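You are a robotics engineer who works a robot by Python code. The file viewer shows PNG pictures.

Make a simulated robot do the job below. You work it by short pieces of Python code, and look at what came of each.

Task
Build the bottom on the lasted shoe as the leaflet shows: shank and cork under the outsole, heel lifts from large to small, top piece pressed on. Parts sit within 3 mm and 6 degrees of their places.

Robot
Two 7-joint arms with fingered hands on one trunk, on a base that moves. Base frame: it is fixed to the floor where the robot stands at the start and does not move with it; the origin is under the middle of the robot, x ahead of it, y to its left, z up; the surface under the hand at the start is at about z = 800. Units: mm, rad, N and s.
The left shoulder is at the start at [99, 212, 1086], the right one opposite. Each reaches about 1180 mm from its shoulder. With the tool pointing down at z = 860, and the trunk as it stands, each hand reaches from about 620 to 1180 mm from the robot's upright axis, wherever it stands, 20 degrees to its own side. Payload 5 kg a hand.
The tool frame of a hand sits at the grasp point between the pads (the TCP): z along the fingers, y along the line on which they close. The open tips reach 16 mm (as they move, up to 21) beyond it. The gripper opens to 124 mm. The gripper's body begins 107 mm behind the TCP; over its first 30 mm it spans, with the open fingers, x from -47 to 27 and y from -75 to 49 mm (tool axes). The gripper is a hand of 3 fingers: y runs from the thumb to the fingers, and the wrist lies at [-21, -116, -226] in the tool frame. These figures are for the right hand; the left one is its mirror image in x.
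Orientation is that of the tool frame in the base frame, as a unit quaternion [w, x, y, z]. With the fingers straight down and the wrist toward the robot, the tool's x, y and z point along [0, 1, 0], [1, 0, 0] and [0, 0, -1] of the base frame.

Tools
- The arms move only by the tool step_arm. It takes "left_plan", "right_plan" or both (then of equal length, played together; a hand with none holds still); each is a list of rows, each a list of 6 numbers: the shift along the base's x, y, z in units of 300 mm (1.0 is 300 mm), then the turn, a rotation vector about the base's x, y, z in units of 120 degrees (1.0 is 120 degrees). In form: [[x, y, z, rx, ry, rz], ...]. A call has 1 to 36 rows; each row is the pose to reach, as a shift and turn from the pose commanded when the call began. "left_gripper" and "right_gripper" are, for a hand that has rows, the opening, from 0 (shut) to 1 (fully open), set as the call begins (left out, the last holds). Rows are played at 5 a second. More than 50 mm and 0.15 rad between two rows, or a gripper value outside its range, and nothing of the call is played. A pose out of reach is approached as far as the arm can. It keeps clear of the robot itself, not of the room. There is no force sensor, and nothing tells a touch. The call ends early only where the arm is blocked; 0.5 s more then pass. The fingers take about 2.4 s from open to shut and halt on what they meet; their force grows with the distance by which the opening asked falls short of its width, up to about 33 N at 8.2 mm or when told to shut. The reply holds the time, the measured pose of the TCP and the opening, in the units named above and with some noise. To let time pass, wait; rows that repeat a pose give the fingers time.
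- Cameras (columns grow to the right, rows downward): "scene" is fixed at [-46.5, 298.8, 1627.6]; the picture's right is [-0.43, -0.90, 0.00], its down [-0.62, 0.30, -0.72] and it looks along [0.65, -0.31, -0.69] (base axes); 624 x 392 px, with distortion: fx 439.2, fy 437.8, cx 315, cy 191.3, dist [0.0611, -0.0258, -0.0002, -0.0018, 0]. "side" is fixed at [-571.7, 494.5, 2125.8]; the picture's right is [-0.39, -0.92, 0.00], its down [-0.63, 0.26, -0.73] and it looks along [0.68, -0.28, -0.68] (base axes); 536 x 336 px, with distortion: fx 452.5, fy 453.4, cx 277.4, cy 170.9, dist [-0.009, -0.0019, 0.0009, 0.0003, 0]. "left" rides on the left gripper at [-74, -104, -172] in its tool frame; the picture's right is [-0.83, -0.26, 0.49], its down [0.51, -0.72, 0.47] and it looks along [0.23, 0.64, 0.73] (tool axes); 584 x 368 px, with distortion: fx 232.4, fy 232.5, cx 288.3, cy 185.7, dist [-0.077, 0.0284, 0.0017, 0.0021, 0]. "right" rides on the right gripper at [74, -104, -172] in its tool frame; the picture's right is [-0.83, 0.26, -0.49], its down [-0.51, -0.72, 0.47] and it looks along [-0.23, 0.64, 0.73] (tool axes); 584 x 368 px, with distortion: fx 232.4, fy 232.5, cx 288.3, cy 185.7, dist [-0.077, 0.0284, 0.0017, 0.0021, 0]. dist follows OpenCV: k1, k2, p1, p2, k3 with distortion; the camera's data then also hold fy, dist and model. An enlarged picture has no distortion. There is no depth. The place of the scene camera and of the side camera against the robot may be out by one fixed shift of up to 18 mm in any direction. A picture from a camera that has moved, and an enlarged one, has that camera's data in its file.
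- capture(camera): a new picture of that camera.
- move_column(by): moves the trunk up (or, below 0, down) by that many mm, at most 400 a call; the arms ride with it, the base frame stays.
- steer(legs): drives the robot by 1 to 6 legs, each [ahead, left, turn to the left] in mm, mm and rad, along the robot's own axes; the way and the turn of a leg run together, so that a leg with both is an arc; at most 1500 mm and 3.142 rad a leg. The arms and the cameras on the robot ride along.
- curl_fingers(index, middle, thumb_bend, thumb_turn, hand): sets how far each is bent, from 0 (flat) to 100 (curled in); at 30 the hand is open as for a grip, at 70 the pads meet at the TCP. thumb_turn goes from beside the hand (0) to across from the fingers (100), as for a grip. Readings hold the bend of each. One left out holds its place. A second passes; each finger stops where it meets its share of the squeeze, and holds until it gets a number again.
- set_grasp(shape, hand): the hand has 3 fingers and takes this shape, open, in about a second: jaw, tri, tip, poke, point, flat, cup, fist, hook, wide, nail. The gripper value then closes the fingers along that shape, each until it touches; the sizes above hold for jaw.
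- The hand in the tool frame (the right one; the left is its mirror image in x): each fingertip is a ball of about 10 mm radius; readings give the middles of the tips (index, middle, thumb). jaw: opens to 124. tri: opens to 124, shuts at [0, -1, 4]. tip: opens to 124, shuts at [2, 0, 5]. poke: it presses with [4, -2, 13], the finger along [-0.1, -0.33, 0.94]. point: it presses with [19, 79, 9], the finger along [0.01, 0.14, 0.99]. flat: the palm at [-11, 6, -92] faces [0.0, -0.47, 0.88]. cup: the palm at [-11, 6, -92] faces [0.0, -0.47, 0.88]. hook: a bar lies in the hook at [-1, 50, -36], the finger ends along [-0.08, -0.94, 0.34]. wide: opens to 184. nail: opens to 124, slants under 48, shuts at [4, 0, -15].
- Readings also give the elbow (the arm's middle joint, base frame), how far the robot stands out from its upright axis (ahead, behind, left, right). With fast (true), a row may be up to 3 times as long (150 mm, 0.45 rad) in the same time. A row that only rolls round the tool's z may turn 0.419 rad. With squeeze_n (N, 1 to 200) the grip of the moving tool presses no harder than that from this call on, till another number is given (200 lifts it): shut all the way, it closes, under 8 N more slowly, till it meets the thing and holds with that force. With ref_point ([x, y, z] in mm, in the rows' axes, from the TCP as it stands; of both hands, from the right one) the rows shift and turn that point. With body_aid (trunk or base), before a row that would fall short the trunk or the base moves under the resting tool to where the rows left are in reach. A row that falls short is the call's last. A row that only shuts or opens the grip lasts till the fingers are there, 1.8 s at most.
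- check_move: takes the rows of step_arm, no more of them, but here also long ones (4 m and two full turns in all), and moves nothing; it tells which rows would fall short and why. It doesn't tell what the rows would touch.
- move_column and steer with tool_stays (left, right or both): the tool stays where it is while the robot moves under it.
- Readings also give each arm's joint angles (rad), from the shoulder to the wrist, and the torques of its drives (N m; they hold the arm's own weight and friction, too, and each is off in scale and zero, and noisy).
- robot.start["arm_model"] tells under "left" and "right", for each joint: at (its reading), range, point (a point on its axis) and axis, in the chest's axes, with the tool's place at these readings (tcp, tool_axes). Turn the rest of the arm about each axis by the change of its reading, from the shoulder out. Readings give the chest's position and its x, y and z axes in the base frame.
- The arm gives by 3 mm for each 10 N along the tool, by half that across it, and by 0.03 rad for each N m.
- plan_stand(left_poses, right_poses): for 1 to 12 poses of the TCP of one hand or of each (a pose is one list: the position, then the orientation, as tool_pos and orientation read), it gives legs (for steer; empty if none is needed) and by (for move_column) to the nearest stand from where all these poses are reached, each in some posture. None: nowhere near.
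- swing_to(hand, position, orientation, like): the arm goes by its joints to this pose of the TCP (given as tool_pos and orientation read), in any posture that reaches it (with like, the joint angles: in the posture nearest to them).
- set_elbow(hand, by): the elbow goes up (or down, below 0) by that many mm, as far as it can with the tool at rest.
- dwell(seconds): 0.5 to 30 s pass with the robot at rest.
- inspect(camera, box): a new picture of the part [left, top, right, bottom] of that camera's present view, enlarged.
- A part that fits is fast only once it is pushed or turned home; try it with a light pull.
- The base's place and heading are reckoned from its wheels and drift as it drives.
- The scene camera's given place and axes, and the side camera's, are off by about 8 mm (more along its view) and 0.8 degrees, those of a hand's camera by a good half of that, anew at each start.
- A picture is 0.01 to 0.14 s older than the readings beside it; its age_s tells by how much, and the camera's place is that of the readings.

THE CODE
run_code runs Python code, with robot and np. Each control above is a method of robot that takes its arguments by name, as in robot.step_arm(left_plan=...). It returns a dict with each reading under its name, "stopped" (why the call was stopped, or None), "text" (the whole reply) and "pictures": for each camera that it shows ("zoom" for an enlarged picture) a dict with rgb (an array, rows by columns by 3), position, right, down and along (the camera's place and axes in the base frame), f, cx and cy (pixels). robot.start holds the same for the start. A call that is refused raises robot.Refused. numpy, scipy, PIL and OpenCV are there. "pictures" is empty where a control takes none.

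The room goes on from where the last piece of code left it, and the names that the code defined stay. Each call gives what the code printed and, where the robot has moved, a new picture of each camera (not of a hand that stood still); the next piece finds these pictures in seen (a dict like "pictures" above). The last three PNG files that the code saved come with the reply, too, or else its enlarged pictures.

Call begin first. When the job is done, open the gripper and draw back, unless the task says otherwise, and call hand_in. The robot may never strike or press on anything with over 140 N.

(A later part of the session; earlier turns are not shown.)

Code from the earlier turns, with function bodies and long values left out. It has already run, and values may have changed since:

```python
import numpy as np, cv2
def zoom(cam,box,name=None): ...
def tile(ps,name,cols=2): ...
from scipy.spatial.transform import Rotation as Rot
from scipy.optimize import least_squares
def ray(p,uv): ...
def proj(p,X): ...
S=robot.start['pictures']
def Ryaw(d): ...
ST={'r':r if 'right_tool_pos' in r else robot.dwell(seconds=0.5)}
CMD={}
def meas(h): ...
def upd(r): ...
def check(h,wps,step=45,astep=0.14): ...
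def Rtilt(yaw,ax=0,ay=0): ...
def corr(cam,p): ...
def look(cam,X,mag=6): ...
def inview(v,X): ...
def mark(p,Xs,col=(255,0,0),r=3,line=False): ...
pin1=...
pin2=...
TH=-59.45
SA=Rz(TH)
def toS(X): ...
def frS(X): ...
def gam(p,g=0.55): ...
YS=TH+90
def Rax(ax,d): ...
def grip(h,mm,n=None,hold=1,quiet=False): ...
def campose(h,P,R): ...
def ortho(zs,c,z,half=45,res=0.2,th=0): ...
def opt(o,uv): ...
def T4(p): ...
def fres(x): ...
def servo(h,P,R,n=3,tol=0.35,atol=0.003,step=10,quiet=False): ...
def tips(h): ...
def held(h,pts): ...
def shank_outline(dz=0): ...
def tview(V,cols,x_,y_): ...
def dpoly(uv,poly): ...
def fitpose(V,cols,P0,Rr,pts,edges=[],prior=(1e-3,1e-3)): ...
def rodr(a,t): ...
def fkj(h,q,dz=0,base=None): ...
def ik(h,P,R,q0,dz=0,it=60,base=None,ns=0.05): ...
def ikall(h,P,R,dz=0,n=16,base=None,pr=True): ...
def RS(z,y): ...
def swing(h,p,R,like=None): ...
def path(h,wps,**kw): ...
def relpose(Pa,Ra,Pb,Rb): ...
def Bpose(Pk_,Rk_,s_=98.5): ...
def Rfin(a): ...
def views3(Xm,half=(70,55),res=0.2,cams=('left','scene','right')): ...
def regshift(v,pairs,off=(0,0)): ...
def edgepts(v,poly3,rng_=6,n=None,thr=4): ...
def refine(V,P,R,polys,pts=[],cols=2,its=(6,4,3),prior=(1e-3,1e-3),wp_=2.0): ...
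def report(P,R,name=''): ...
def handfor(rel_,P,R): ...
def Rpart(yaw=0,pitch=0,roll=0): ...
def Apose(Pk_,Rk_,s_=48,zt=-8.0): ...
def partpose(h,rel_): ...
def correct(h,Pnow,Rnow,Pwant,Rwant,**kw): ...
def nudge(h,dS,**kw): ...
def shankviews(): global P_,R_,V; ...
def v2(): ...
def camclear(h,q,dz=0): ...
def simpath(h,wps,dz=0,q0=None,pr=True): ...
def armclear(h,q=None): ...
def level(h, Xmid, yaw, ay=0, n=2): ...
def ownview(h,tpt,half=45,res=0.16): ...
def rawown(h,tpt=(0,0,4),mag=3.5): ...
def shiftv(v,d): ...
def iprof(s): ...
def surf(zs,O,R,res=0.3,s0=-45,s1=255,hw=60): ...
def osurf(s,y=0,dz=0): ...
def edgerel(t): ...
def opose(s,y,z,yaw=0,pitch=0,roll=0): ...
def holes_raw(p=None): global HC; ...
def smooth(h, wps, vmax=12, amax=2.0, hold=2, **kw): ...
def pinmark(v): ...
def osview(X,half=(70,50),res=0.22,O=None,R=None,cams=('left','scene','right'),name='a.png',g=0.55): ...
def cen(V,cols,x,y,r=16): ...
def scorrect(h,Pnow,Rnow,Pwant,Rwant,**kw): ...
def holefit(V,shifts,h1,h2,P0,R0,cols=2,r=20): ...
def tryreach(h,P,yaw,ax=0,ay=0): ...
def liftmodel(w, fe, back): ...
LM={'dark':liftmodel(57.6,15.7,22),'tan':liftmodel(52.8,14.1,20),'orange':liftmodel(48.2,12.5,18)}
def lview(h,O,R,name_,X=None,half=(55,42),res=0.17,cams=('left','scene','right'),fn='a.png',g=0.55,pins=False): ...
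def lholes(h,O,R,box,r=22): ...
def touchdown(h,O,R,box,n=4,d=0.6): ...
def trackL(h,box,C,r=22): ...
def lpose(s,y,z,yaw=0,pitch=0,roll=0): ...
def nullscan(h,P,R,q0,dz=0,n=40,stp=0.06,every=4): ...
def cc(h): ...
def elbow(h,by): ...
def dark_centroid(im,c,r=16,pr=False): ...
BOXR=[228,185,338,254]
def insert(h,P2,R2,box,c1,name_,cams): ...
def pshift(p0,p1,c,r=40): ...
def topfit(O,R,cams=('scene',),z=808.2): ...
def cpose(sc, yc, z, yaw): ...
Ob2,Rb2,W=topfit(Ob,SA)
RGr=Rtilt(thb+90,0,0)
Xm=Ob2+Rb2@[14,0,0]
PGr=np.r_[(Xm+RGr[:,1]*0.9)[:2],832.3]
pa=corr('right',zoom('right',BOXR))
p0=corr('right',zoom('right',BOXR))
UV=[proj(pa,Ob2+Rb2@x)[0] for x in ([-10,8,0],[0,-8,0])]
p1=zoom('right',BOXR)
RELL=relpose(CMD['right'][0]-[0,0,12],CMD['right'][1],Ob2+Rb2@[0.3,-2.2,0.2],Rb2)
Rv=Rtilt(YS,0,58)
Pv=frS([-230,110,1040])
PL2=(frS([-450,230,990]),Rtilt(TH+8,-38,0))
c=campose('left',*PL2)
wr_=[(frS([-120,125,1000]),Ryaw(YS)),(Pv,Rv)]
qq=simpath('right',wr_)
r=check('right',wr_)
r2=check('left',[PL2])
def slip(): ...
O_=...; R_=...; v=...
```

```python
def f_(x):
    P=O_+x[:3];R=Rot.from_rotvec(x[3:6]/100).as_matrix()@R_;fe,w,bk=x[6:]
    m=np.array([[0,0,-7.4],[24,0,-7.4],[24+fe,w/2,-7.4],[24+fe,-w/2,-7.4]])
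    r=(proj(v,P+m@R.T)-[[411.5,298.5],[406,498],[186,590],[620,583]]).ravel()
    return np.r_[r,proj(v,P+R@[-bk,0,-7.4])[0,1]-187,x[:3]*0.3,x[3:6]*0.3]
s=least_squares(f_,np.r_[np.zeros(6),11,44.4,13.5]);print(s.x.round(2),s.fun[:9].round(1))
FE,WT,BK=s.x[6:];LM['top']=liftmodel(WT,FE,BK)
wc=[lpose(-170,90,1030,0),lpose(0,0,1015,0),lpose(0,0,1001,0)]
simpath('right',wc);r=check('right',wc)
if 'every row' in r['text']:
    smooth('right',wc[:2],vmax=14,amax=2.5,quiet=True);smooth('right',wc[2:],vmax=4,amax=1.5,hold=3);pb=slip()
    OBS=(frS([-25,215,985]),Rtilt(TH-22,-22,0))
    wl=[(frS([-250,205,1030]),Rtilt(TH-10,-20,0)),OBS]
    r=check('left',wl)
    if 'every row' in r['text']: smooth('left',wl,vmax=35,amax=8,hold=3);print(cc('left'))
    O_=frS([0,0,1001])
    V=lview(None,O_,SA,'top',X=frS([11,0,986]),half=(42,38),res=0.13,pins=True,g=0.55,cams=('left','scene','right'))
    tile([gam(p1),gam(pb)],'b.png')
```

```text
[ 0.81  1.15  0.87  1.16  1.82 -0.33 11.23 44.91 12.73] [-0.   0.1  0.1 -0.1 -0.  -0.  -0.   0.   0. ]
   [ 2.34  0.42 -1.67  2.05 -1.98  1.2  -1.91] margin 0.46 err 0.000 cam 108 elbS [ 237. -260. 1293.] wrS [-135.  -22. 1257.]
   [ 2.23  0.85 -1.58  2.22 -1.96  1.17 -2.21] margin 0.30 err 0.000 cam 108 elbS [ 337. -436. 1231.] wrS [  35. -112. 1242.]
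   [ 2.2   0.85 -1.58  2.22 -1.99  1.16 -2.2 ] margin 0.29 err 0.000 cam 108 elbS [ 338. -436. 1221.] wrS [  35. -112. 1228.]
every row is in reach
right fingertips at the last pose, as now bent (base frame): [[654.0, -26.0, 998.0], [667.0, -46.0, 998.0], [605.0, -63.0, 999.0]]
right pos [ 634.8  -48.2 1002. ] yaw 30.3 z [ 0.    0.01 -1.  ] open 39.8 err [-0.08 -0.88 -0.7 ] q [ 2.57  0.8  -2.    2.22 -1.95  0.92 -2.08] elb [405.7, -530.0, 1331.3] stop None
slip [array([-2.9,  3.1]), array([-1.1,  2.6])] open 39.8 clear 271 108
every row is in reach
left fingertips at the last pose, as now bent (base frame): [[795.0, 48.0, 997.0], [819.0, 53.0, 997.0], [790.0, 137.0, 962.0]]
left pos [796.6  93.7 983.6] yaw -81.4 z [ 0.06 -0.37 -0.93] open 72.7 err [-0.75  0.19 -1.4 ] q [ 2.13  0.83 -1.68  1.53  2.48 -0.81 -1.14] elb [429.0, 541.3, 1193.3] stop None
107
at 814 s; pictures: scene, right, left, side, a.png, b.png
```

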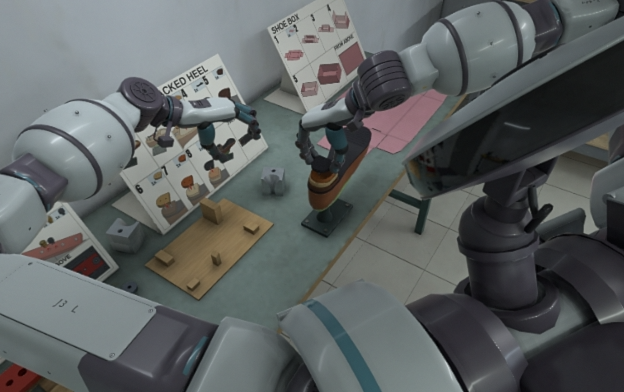

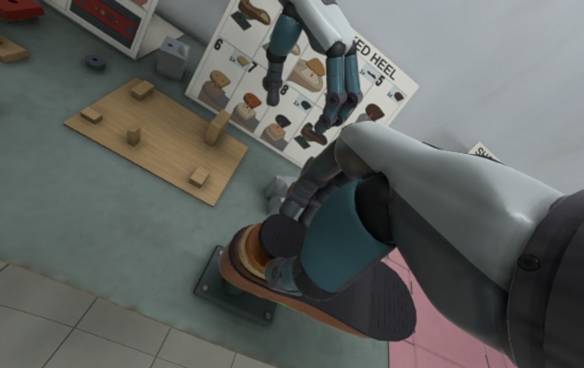

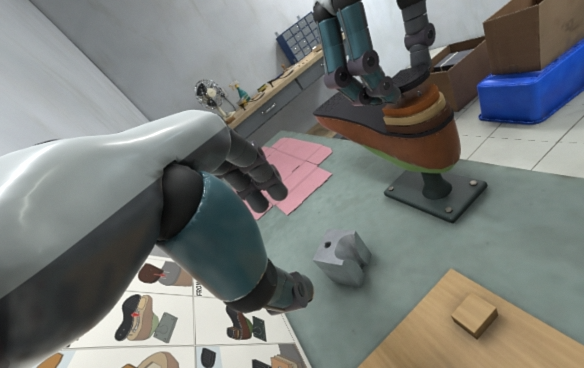

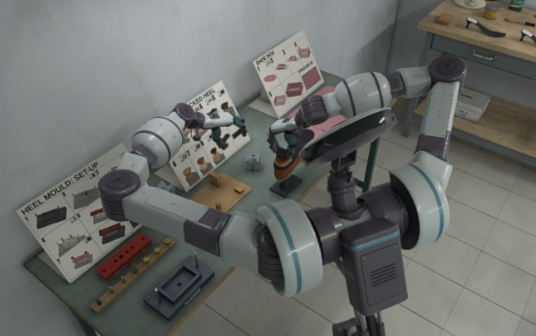

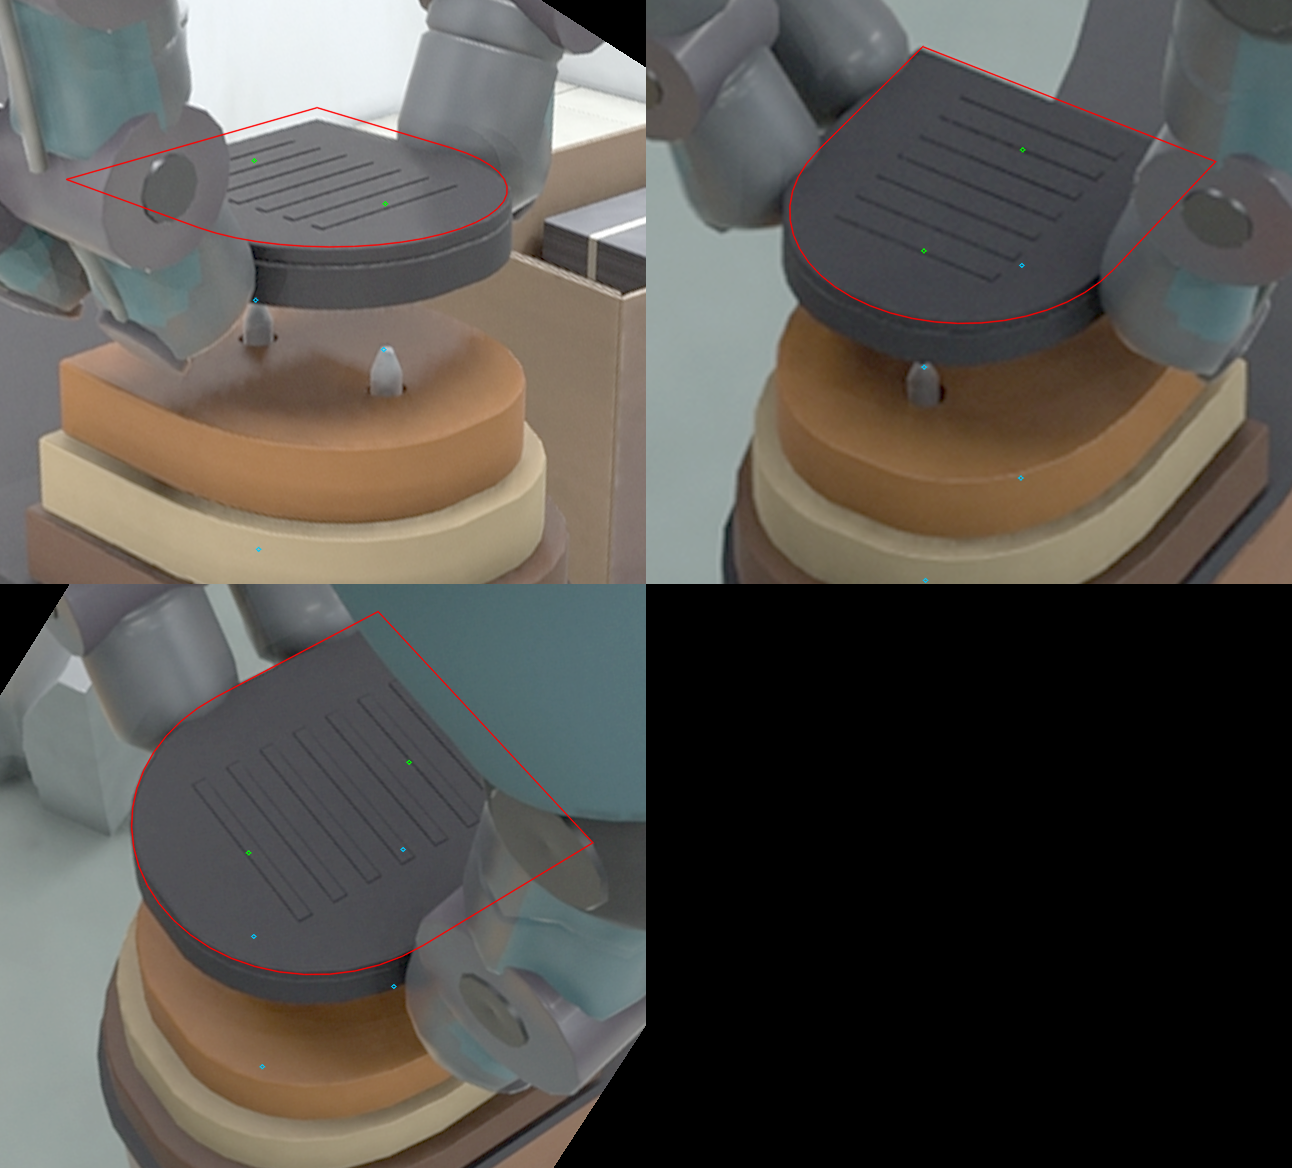

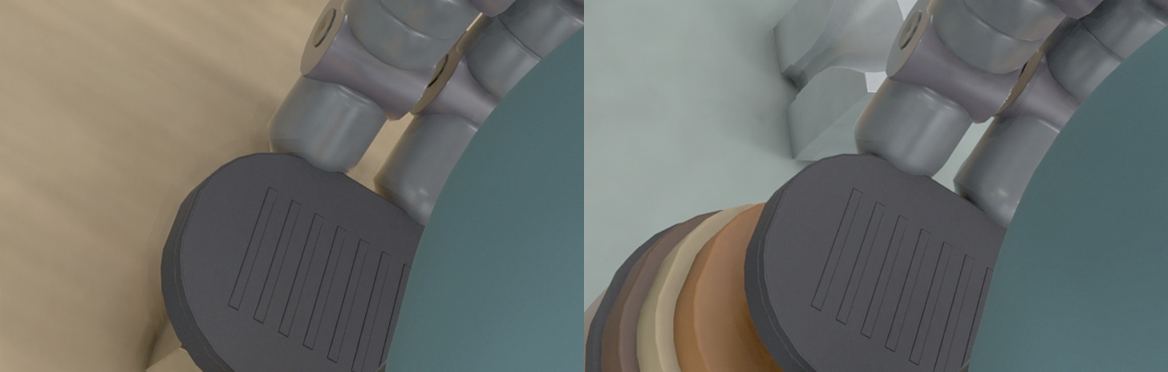

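```python
SH=[(2.8,-1.3),(-0.5,-4.6)];M=LM['top'];TT=7.4
def seg(a,b,t0,t1): return np.array([a+(b-a)*t0,a+(b-a)*t1])
def toppose(V,P0,R0,pts,its=(9,5,3)):
    Vs=[shiftv(v,d) for v,d in zip(V,SH)];arc=M[2:-1];dn=np.array([0,0,-TT])
    polys={0:[arc[5:23],arc[6:16]+dn,seg(M[0],M[1],0.03,0.3),seg(M[0],M[-2],0.05,0.55)],1:[arc[2:21],arc[7:19]+dn,seg(M[1],M[0],0.03,0.4),seg(M[1],M[2],0.1,0.9)]}
    P,R=refine(Vs,P0,R0,polys,pts,its=its,prior=(1e-3,0.05));report(P,R)
    W=[]
    for i,v in enumerate(Vs):
        v=gam(v)
        for pl_ in polys[i]: v=mark(v,P+pl_@R.T,line=True)
        W.append(mark(v,[pin1,pin2],(0,200,255),2))
    return P,R,W
P2,R2,W=toppose(V[:2],frS([-0.5,0,1000.0]),Rpart(0,-1,0),[(M[0],(318,120)),(M[1],(921,51))])
tile(W,'a.png')
```

```text
edges 55 med res 0.78 pts [ 3.5 -2.1 -0.8 -3.6]
 S pos [  -0.32    0.84 1000.4 ] yaw -0.93 pitch(toe up) -1.19 roll 0.52
at 814 s; pictures: a.png
```

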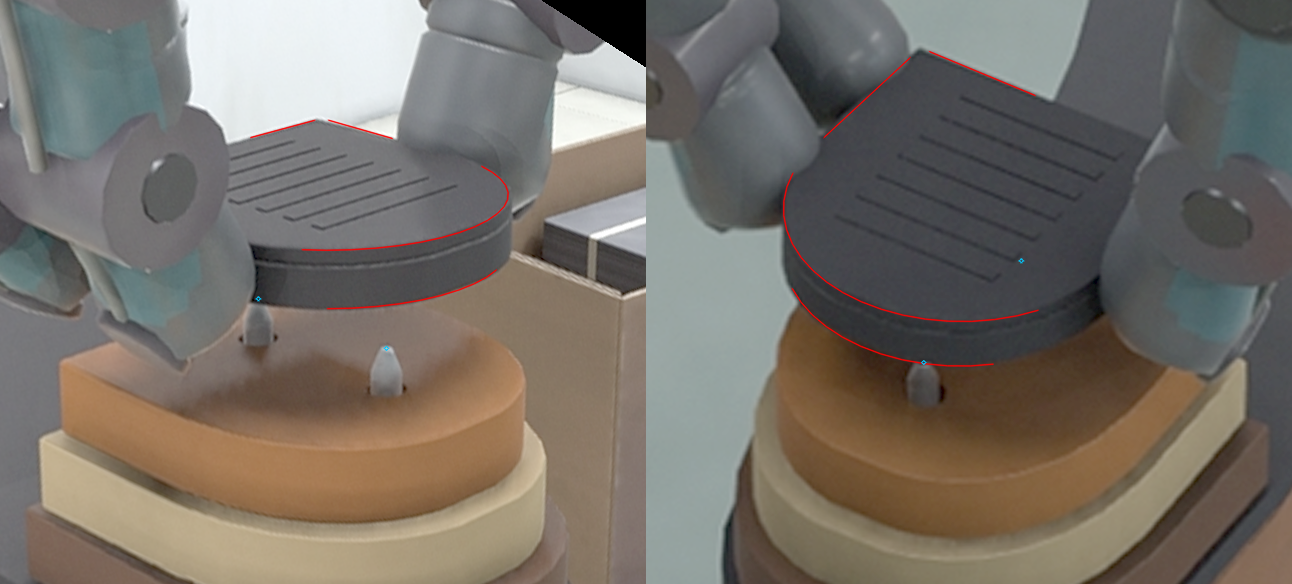

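```python
vs=shiftv(V[1],SH[1]);w0=V[0]['rgb'].shape[1]
def onplane(v,uv,P,R):
    d=ray(v,uv);t=((P-v['position'])@R[:,2])/(d@R[:,2]);return v['position']+d*t[:,None]
q=toS(onplane(vs,np.array([[836,217],[990,281],[961,98],[1115,159]])-[w0,0],P2,R2));print(q.round(2))
print('rib dir',np.degrees(np.arctan2(*(q[0]-q[1])[[1,0]]))-90,np.degrees(np.arctan2(*(q[2]-q[3])[[1,0]]))-90,'row',np.degrees(np.arctan2(*((q[2]+q[3]-q[0]-q[1]))[[1,0]])),'mid y',(q[0,1]+q[1,1])/2,(q[2,1]+q[3,1])/2)
O_=frS([0,0,990.6]);scorrect('right',P2,R2,O_,SA,vmax=3,amax=1,hold=3)
V=lview(None,O_,SA,'top',X=frS([11,0,981]),half=(42,38),res=0.13,pins=True,g=0.55,cams=('left','scene'))
```

```text
[[  -0.6    12.83 1000.52]
 [  -0.64  -10.5  1000.3 ]
 [  29.11   12.51  999.9 ]
 [  29.32  -10.96  999.68]]
rib dir -0.10063022347431172 0.49269137107300764 row -0.7411027037060708 mid y 1.1639968592970007 0.7780783491925582
right pos [633.9 -47.8 992.5] yaw 31.3 z [ 0.   -0.02 -1.  ] open 39.8 err [-0.58  0.02 -0.66] q [ 2.56  0.79 -2.01  2.22 -1.96  0.91 -2.09] elb [410.8, -525.2, 1329.2] stop None
at 816 s; pictures: scene, right, side, a.png
```

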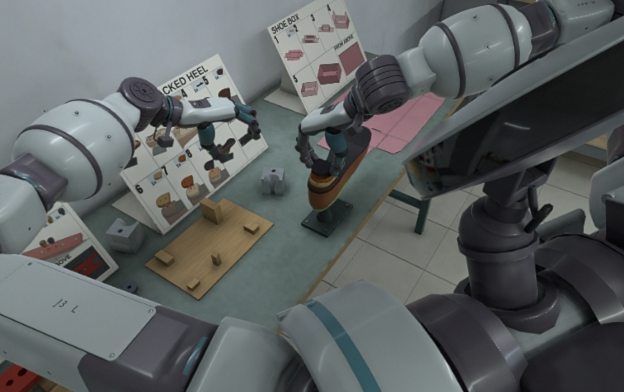

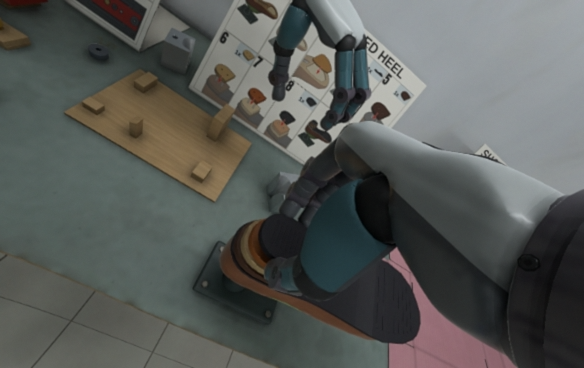

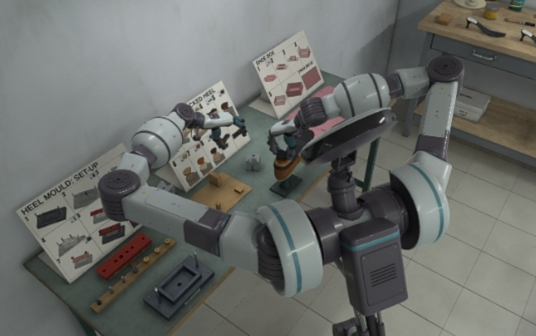

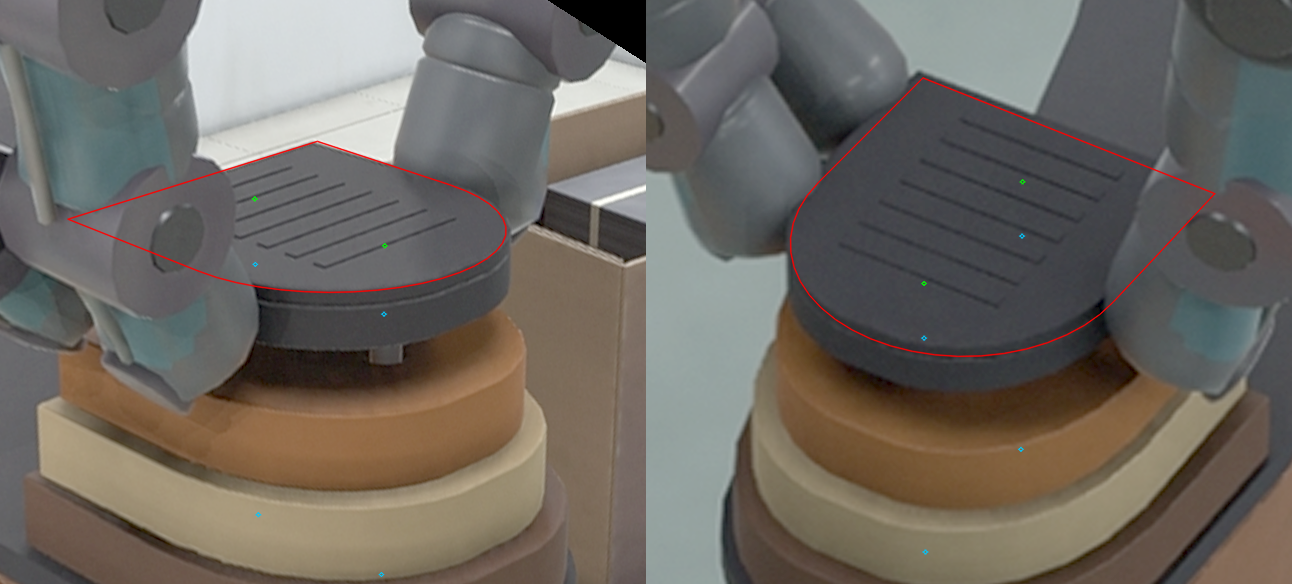

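```python
P2,R2,W=toppose(V[:2],O_,SA,[(M[0],(315,142)),(M[1],(919,72))],its=(6,4,3))
e=toS(P2+R2@[12,0,-TT]);print(e)
nudge('right',[-(e[0]-12),-e[1],0],quiet=True,hold=2)
pa=zoom('right',BOXR);sa=look('scene',frS([11,0,985]),6);ua=proj(sa,frS([5,0,990]))[0];gs=proj(sa,frS([5,0,991]))[0]-ua
zz=toS(P2)[2]
for i in range(4):
    nudge('right',[0,0,-1.2],hold=3,quiet=True);zz-=1.2
    pb=zoom('right',BOXR);sb=look('scene',frS([11,0,985]),6);d=pshift(sa,sb,ua,32)
    sl=pshift(pa,pb,(265,250),35);print('top cmd %.1f'%zz,'scene dz %.2f'%(d@gs/(gs@gs)),d.round(1),'in-hand',sl.round(1),np.round(ST['r']['right_joint torques'],1))
    if np.linalg.norm(sl)>3: break
V=lview(None,frS([0,0,zz]),SA,'top',X=frS([11,0,979]),half=(42,38),res=0.13,pins=False,g=0.55,cams=('left','scene'))
```

```text
edges 44 med res 0.57 pts [ 0.1 -1.1  0.  -2.1]
 S pos [  0.29   0.77 990.62] yaw -0.14 pitch(toe up) -0.13 roll 0.08
[ 12.27   0.75 983.19]
top cmd 989.4 scene dz -1.03 [-0.5  2. ] in-hand [-0.1  0.2] [30.6 -6.5 14.7 -5.4 -1.3 -0.3 -0.7]
top cmd 988.2 scene dz -2.11 [-0.3  4.2] in-hand [ 0. -0.] [30.8 -6.  14.8 -5.5 -1.3 -0.4 -0.7]
top cmd 987.0 scene dz 0.08 [ 6.8 -0. ] in-hand [0.  0.9] [31.1 -6.4 14.6 -5.4 -1.2 -0.3 -0.6]
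top cmd 985.8 scene dz -0.95 [6.7 2. ] in-hand [0.1 1.5] [31.  -6.2 13.9 -5.1 -1.1 -0.1 -0.7]
at 820 s; pictures: scene, right, side, a.png
```

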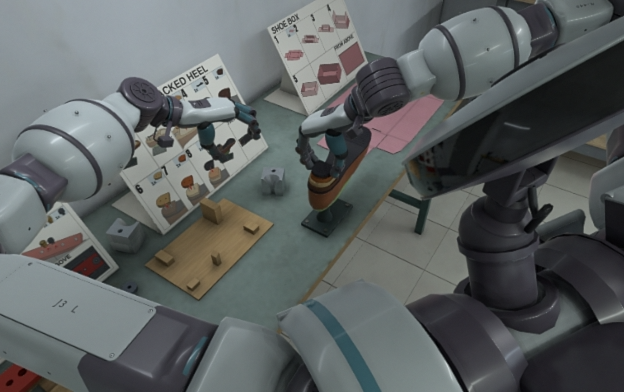

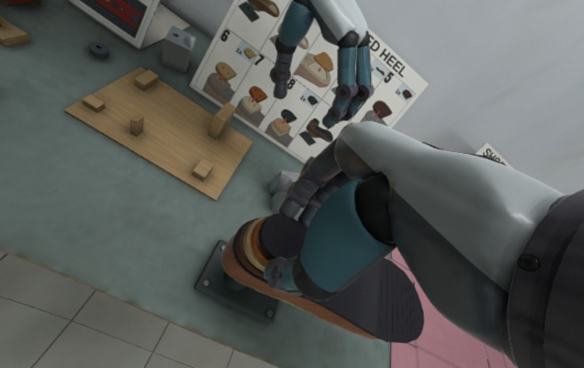

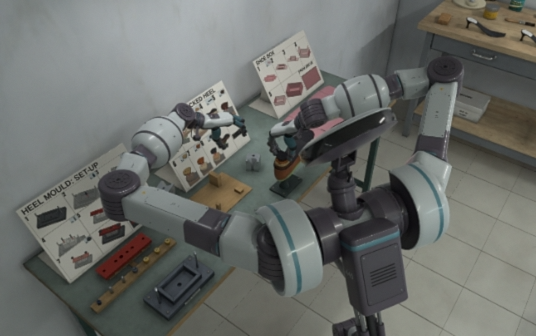

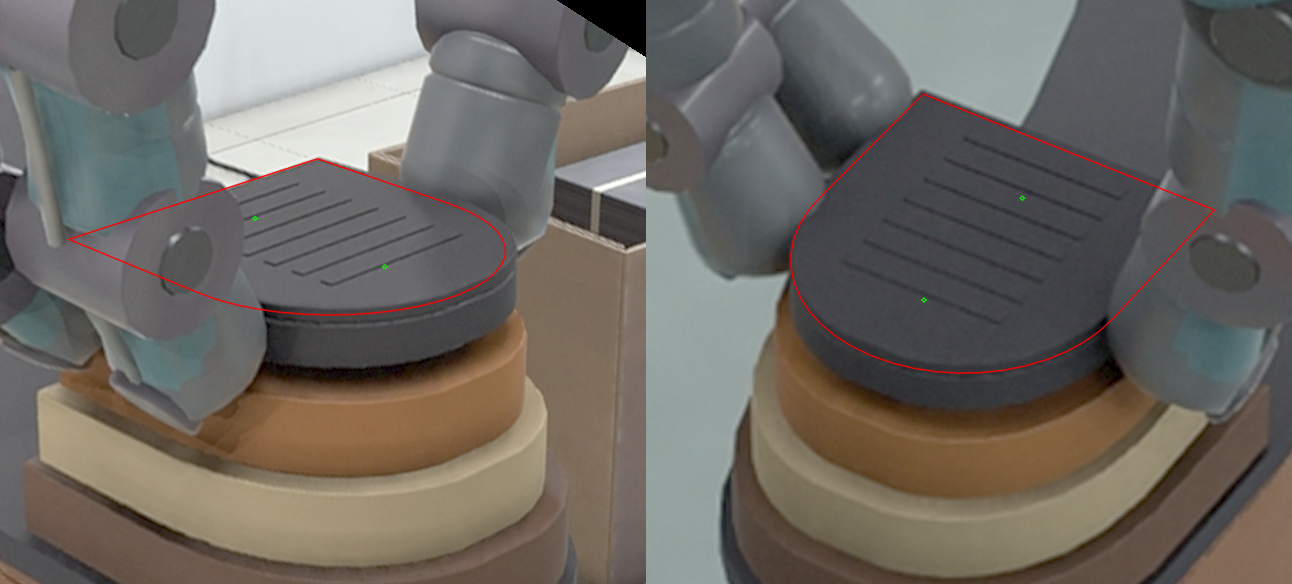

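```python
P2,R2,W=toppose(V[:2],frS([0,0,zz]),SA,[(M[0],(322,157)),(M[1],(923,91))],its=(6,4,3))
grip('right',47,n=200,hold=2,quiet=True);grip('right',60,hold=2,quiet=True)
smooth('right',[(CMD['right'][0]+[0,0,55],None)],vmax=12,amax=3)
V=lview(None,frS([0,0,zz]),SA,'top',X=frS([11,0,979]),half=(42,38),res=0.13,pins=False,g=0.55,cams=('left','scene'))
VREL=V
```

```text
edges 44 med res 0.90 pts [-0.1 -0.2 -0.  -2.6]
 S pos [ -0.13   0.24 986.29] yaw -0.55 pitch(toe up) -0.62 roll -0.02
right pos [ 634.1  -48.  1043.6] yaw 31.3 z [ 0.   -0.02 -1.  ] open 56.9 err [ 0.4  -0.04  0.24] q [ 2.64  0.8  -1.98  2.21 -1.83  0.94 -2.15] elb [396.2, -530.7, 1355.5] stop None
at 825 s; pictures: scene, right, side, a.png
```

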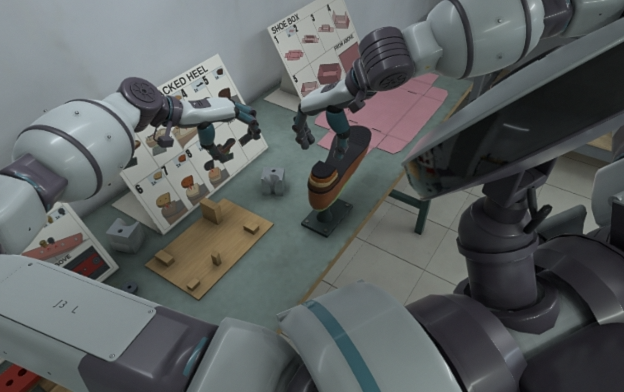

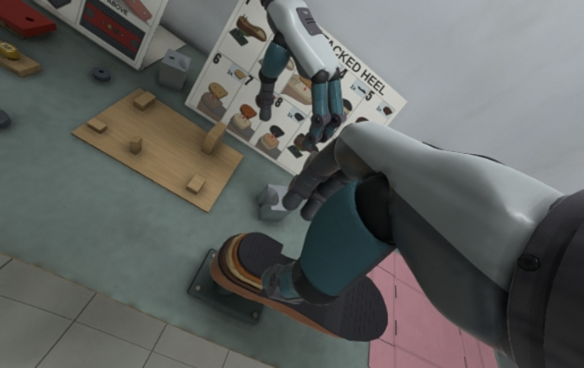

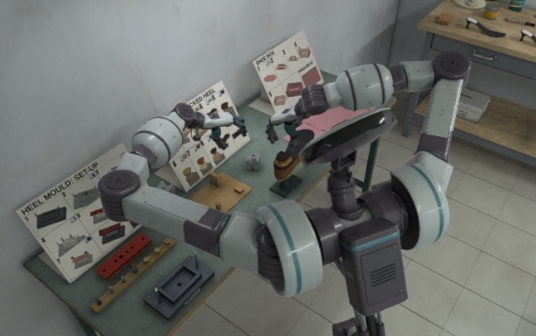

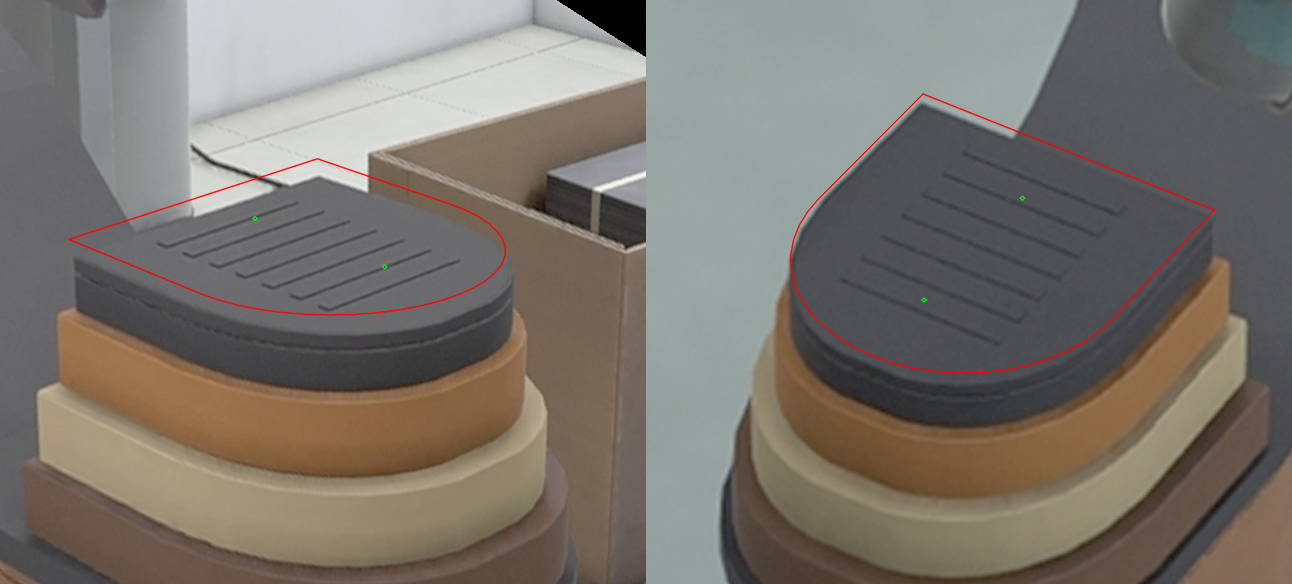

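```python
P2,R2,W=toppose(V[:2],frS([0,0,983.2]),SA,[(M[0],(320,176)),(M[1],(922,103)),(M[0],(1213,219))],its=(6,4,3))
PT0=P2.copy()
grip('right',0,n=15,hold=6)
t=np.array(ST['r']['right_fingertips']);cen_=np.r_[(t[:2].mean(0)+t[2])[:2]/2,0];print(cen_)
RP=Rtilt(YS,0,0);PP=frS([12,0,983.3+15.2])-RP@cen_
smooth('right',[(PP+[0,0,4],RP)],vmax=10,amax=3,hold=3)
print(toS(tips('right')).round(1))
V=lview('right',P2,R2,'top',X=frS([11,0,990]),half=(50,42),res=0.15,pins=False,g=0.55,cams=('left','scene'))
```

```text
edges 67 med res 0.71 pts [-0.  -1.2 -0.7 -1.7 -2.1  1.4]
 S pos [ -0.07   0.43 983.  ] yaw -0.40 pitch(toe up) 0.65 roll 0.40
opening 0.0 tips [[9.3, 6.2, 4.0], [-14.2, 4.7, 2.4], [0.1, -6.1, 3.2]] bend [71.0, 71.0, 70.0, 100.0] None
[-1.17 -0.32  0.  ]
right pos [ 629.7  -45.9 1002.6] yaw 30.4 z [ 0.  0. -1.] open 0.0 err [-0.98  0.56  0.1 ] q [ 2.57  0.8  -2.    2.23 -1.95  0.92 -2.07] elb [407.4, -532.7, 1335.5] stop None
[[   0.6    6.   998.6]
 [  24.1    4.4 1000.2]
 [   9.7   -6.3  999.4]]
at 830 s; pictures: scene, right, side, a.png
```

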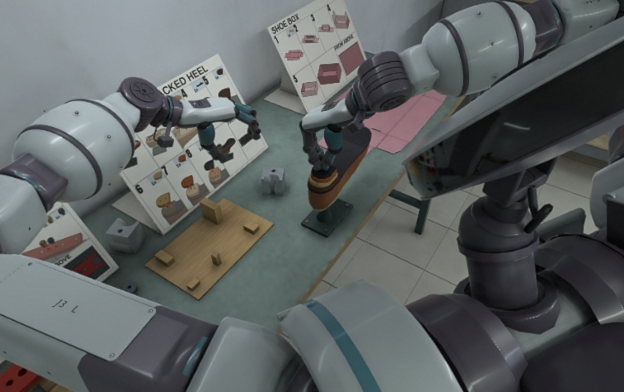

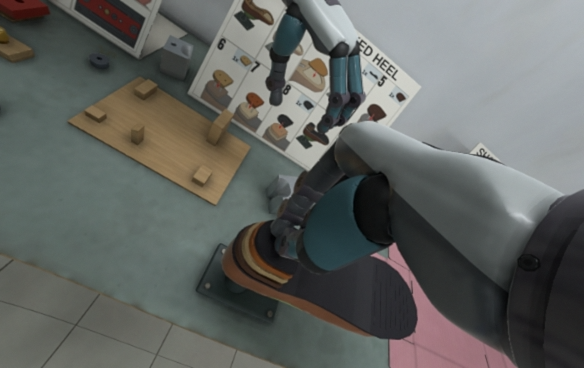

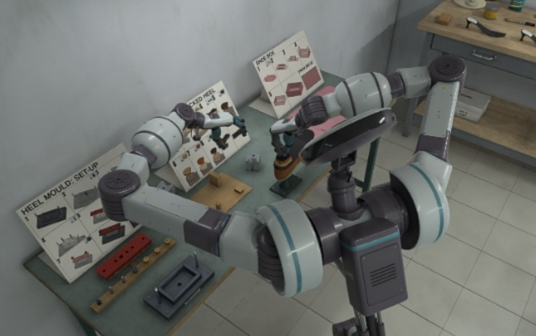

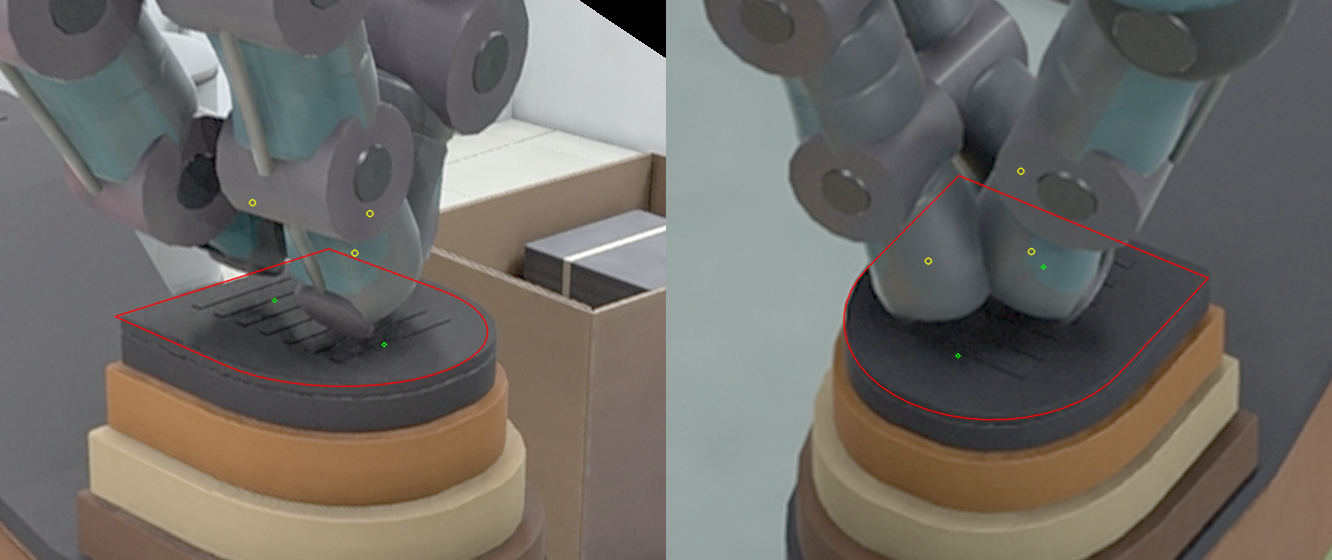

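```python
def tq(h,n=4):
    return np.mean([np.array(robot.capture(camera='side')[h+'_joint torques']) if False else np.array(ST['r'][h+'_joint torques']) for i in range(1)],0)
def Fest(h,t0):
    J=fkj(h,ST['r'][h+'_joint angles'])[2];Jv=J[:3]*0.3
    return np.linalg.lstsq(Jv.T,np.array(ST['r'][h+'_joint torques'])-t0,rcond=None)[0]
t0=np.array(ST['r']['right_joint torques'])
XE=frS([-8,14,979]);pl0=corr('left',S['left']);uvc=proj(pl0,XE)[0];BOXP=[int(uvc[0]-49),int(uvc[1]-31),int(uvc[0]+49),int(uvc[1]+31)]
la=corr('left',zoom('left',BOXP));UE=proj(la,frS([-8,14,978]))[0];ge=proj(la,frS([-8,14,979]))[0]-UE;print(UE,ge)
def pstat():
    lb=zoom('left',BOXP);d=pshift(la,lb,UE,22);p,R=meas('right')
    print('cmd z %.1f meas'%CMD['right'][0][2],toS(p).round(1),'give %.1f'%(p[2]-CMD['right'][0][2]),'F',Fest('right',t0).round(0),'piece dz %.2f'%(d@ge/(ge@ge)),d.round(1),'tips',ST['r']['right_fingertips'],ST['r']['stopped']);return lb
for i in range(5):
    ok=nudge('right',[0,0,-3],step=1.5,hold=3,quiet=True);lb=pstat()
    if not ok or abs(Fest('right',t0)[2])>60: break
tile([gam(la),gam(lb)],'a.png')
```

```text
[292.29 199.46] [-1.63 -4.6 ]
cmd z 999.5 meas [  10.5    0.1 1000.1] give 0.6 F [ 1.  1. -2.] piece dz -0.08 [0.6 0.2] tips [[9.3, 6.2, 4.0], [-14.2, 4.7, 2.4], [0.1, -6.1, 3.2]] None
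cmd z 996.5 meas [  10.7    0.3 1000.5] give 4.0 F [-1.  2. -8.] piece dz -0.41 [-7.2  4.7] tips [[9.3, 6.2, 4.0], [-14.2, 4.7, 2.4], [0.1, -6.1, 3.2]] None
NOTE: off by [0.02 0.16 6.9 ]
cmd z 993.5 meas [  10.7    0.4 1000.4] give 6.9 F [ -1.   2. -12.] piece dz -0.68 [-5.   5.3] tips [[9.3, 6.2, 4.0], [-14.2, 4.7, 2.4], [0.1, -6.1, 3.2]] None
NOTE: off by [0.02 0.26 9.8 ]
cmd z 990.5 meas [  10.6    0.5 1000.3] give 9.8 F [ -0.   4. -18.] piece dz -1.04 [-8.1  8.3] tips [[10.0, 5.7, 5.8], [-14.2, 4.7, 2.4], [0.1, -6.1, 3.2]] None
NOTE: off by [-0.08  0.26 12.8 ]
cmd z 987.5 meas [  10.6    0.4 1000.3] give 12.8 F [ -2.   3. -23.] piece dz -1.52 [-16.2  13.6] tips [[10.0, 5.7, 5.8], [-14.2, 4.7, 2.4], [0.1, -6.1, 3.2]] None
at 836 s; pictures: scene, side, a.png
```

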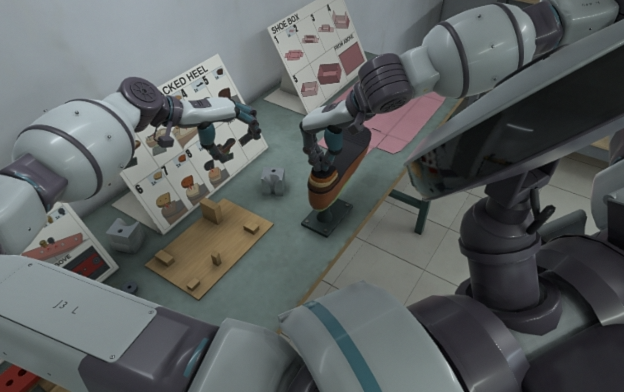

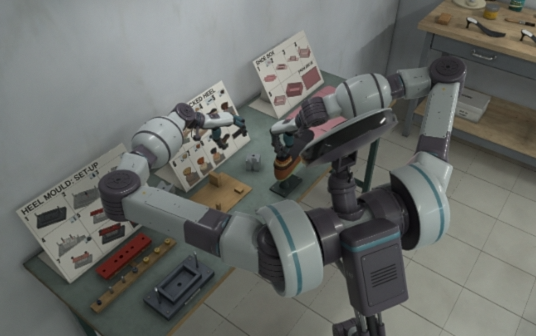

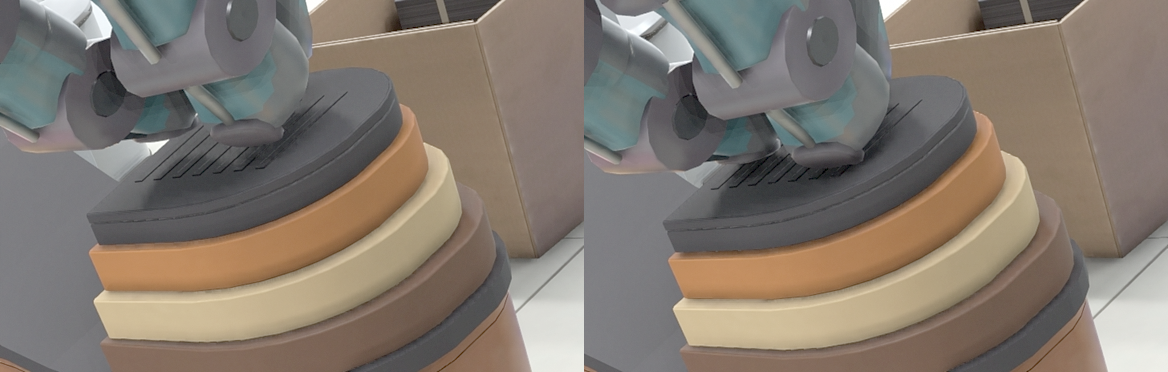

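```python
BOXS=None
def sview(): return views3(frS([8,0,975]),(40,34),0.12,('scene',))[0]
s0=sview()
for i in range(3):
    ok=nudge('right',[0,0,-3],step=1.5,hold=3,quiet=True);lb=pstat()
    if not ok or abs(Fest('right',t0)[2])>70: break
if ok:
    upd(robot.dwell(seconds=1.5));pstat()
s1=sview()
smooth('right',[(np.r_[CMD['right'][0][:2],1004],None)],vmax=3,amax=1,hold=2,quiet=True)
smooth('right',[(np.r_[CMD['right'][0][:2],1043],None)],vmax=12,amax=3,hold=2)
s2=sview();tile([gam(s0),gam(s1),gam(s2)],'b.png',3)
V=lview(None,frS([0,0,zz]),SA,'top',X=frS([11,0,979]),half=(42,38),res=0.13,pins=False,g=0.55,cams=('left','scene'))
for u in ((330,160),(330,330),(330,420),(520,300)): print(u,pshift(VREL[1],V[1],u,30).round(2))
```

```text
NOTE: off by [-0.18  0.26 15.8 ]
cmd z 984.5 meas [  10.5    0.3 1000.3] give 15.8 F [ -2.   5. -29.] piece dz -1.92 [-17.7  16.2] tips [[10.0, 5.7, 5.8], [-14.2, 4.7, 2.4], [-0.6, -6.0, 2.6]] None
NOTE: off by [-0.28  0.36 18.8 ]
cmd z 981.5 meas [  10.4    0.3 1000.3] give 18.8 F [ -1.   6. -35.] piece dz nan [nan nan] tips [[10.0, 5.7, 5.8], [-14.2, 4.7, 2.4], [-0.6, -6.0, 2.6]] None
NOTE: off by [-0.28  0.36 21.7 ]
cmd z 978.5 meas [  10.4    0.3 1000.2] give 21.7 F [ -2.   6. -40.] piece dz nan [nan nan] tips [[10.0, 5.7, 5.8], [-14.2, 4.7, 2.4], [-0.6, -6.0, 2.6]] None
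cmd z 978.5 meas [  10.4    0.3 1000.2] give 21.7 F [ -2.   6. -40.] piece dz nan [nan nan] tips [[10.0, 5.7, 5.8], [-14.2, 4.7, 2.4], [-0.6, -6.0, 2.6]] None
right pos [ 630.5  -46.9 1043. ] yaw 30.5 z [-0.  0. -1.] open 0.0 err [-0.18 -0.44  0.  ] q [ 2.62  0.81 -1.97  2.22 -1.84  0.94 -2.13] elb [396.1, -531.9, 1350.9] stop None
(330, 160) [-0.85 -4.29]
(330, 330) [ 15.05 -57.91]
(330, 420) [ 0.85 -1.36]
(520, 300) [-2.11  1.55]
at 846 s; pictures: scene, right, side, b.png, a.png
```

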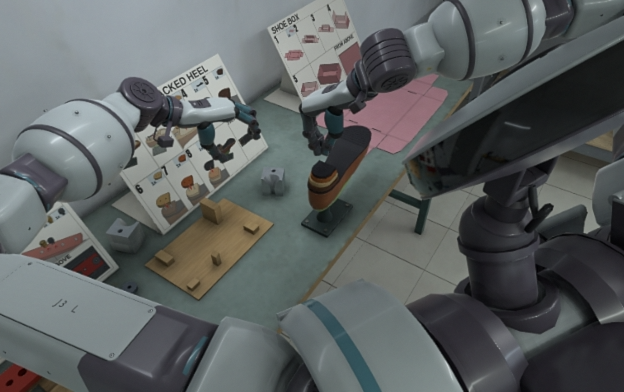

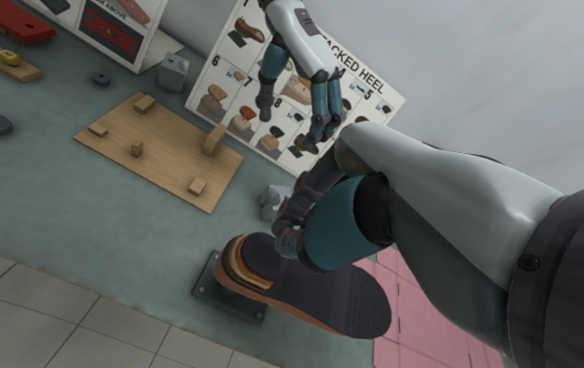

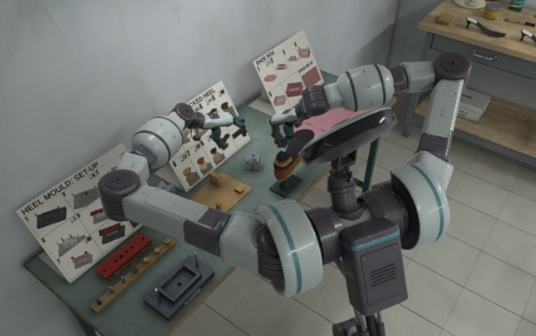

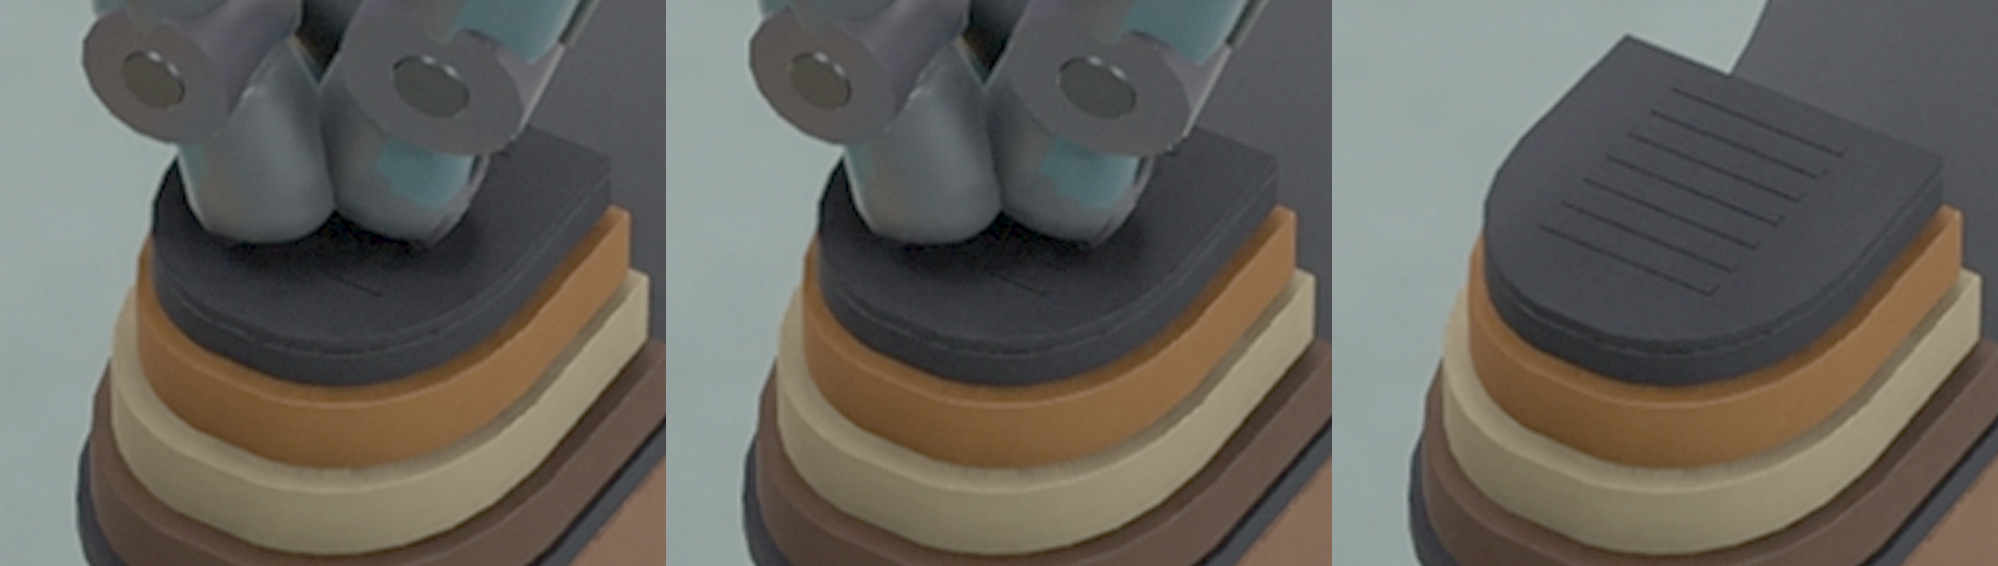

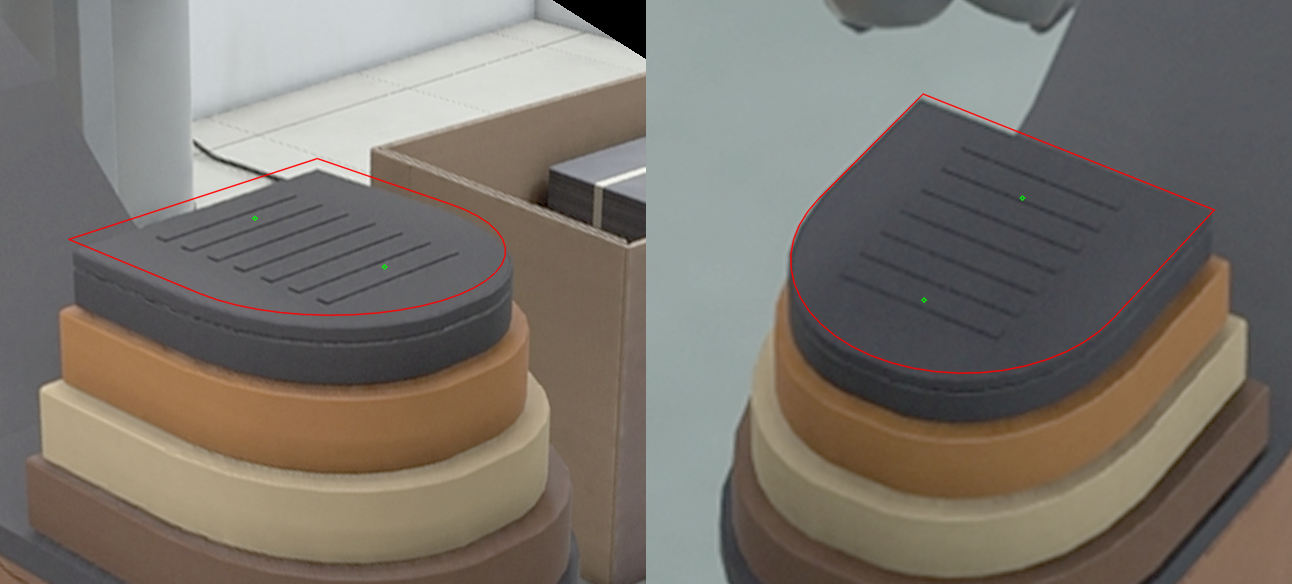

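```python
grip('right',58,n=200,hold=4,quiet=True)
RGr=Rtilt(YS,0,0);PGr=frS([14,0.9,987.2])
smooth('right',[(PGr+[0,0,20],RGr)],vmax=10,amax=3,quiet=True);smooth('right',[(PGr,RGr)],vmax=4,amax=1.5,hold=3,quiet=True)
print(toS(tips('right')).round(1))
s0=sview()
grip('right',0,n=6,hold=9);print(toS(tips('right')).round(1))
s1=sview();t0=np.array(ST['r']['right_joint torques'])
W=[gam(s0),gam(s1)]
for i in range(2):
    nudge('right',[0,0,1.5],step=0.75,hold=3,quiet=True);sb=sview();W.append(gam(sb))
    print('cmd z %.1f meas %.1f'%(CMD['right'][0][2],meas('right')[0][2]),'open',ST['r']['right_opening'],'F',Fest('right',t0).round(1),'piece',pshift(s1,sb,(200,330),30).round(2),pshift(s1,sb,(330,120),25).round(2))
    if ST['r']['right_opening']<37: break
tile(W,'a.png')
```

```text
[[  4.6  39.1 980.9]
 [ 28.7  40.9 981.5]
 [ 13.6 -38.5 982.8]]
opening 42.3 tips [[8.8, 29.4, 5.2], [-14.4, 30.5, 5.1], [0.0, -32.1, 3.9]] bend [57.0, 57.0, 56.0, 100.0] None
[[  4.9  30.7 981.4]
 [ 28.1  31.8 981.4]
 [ 13.6 -30.8 982.7]]
cmd z 988.7 meas 987.2 open 42.2 F [ 2.4  1.  -0.1] piece [-0.33 -0.22] [0.   0.01]
cmd z 990.2 meas 989.2 open 41.9 F [2.5 0.6 2.1] piece [-0.04 -0.1 ] [-0.08 -0.11]
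at 857 s; pictures: scene, right, side, a.png
```

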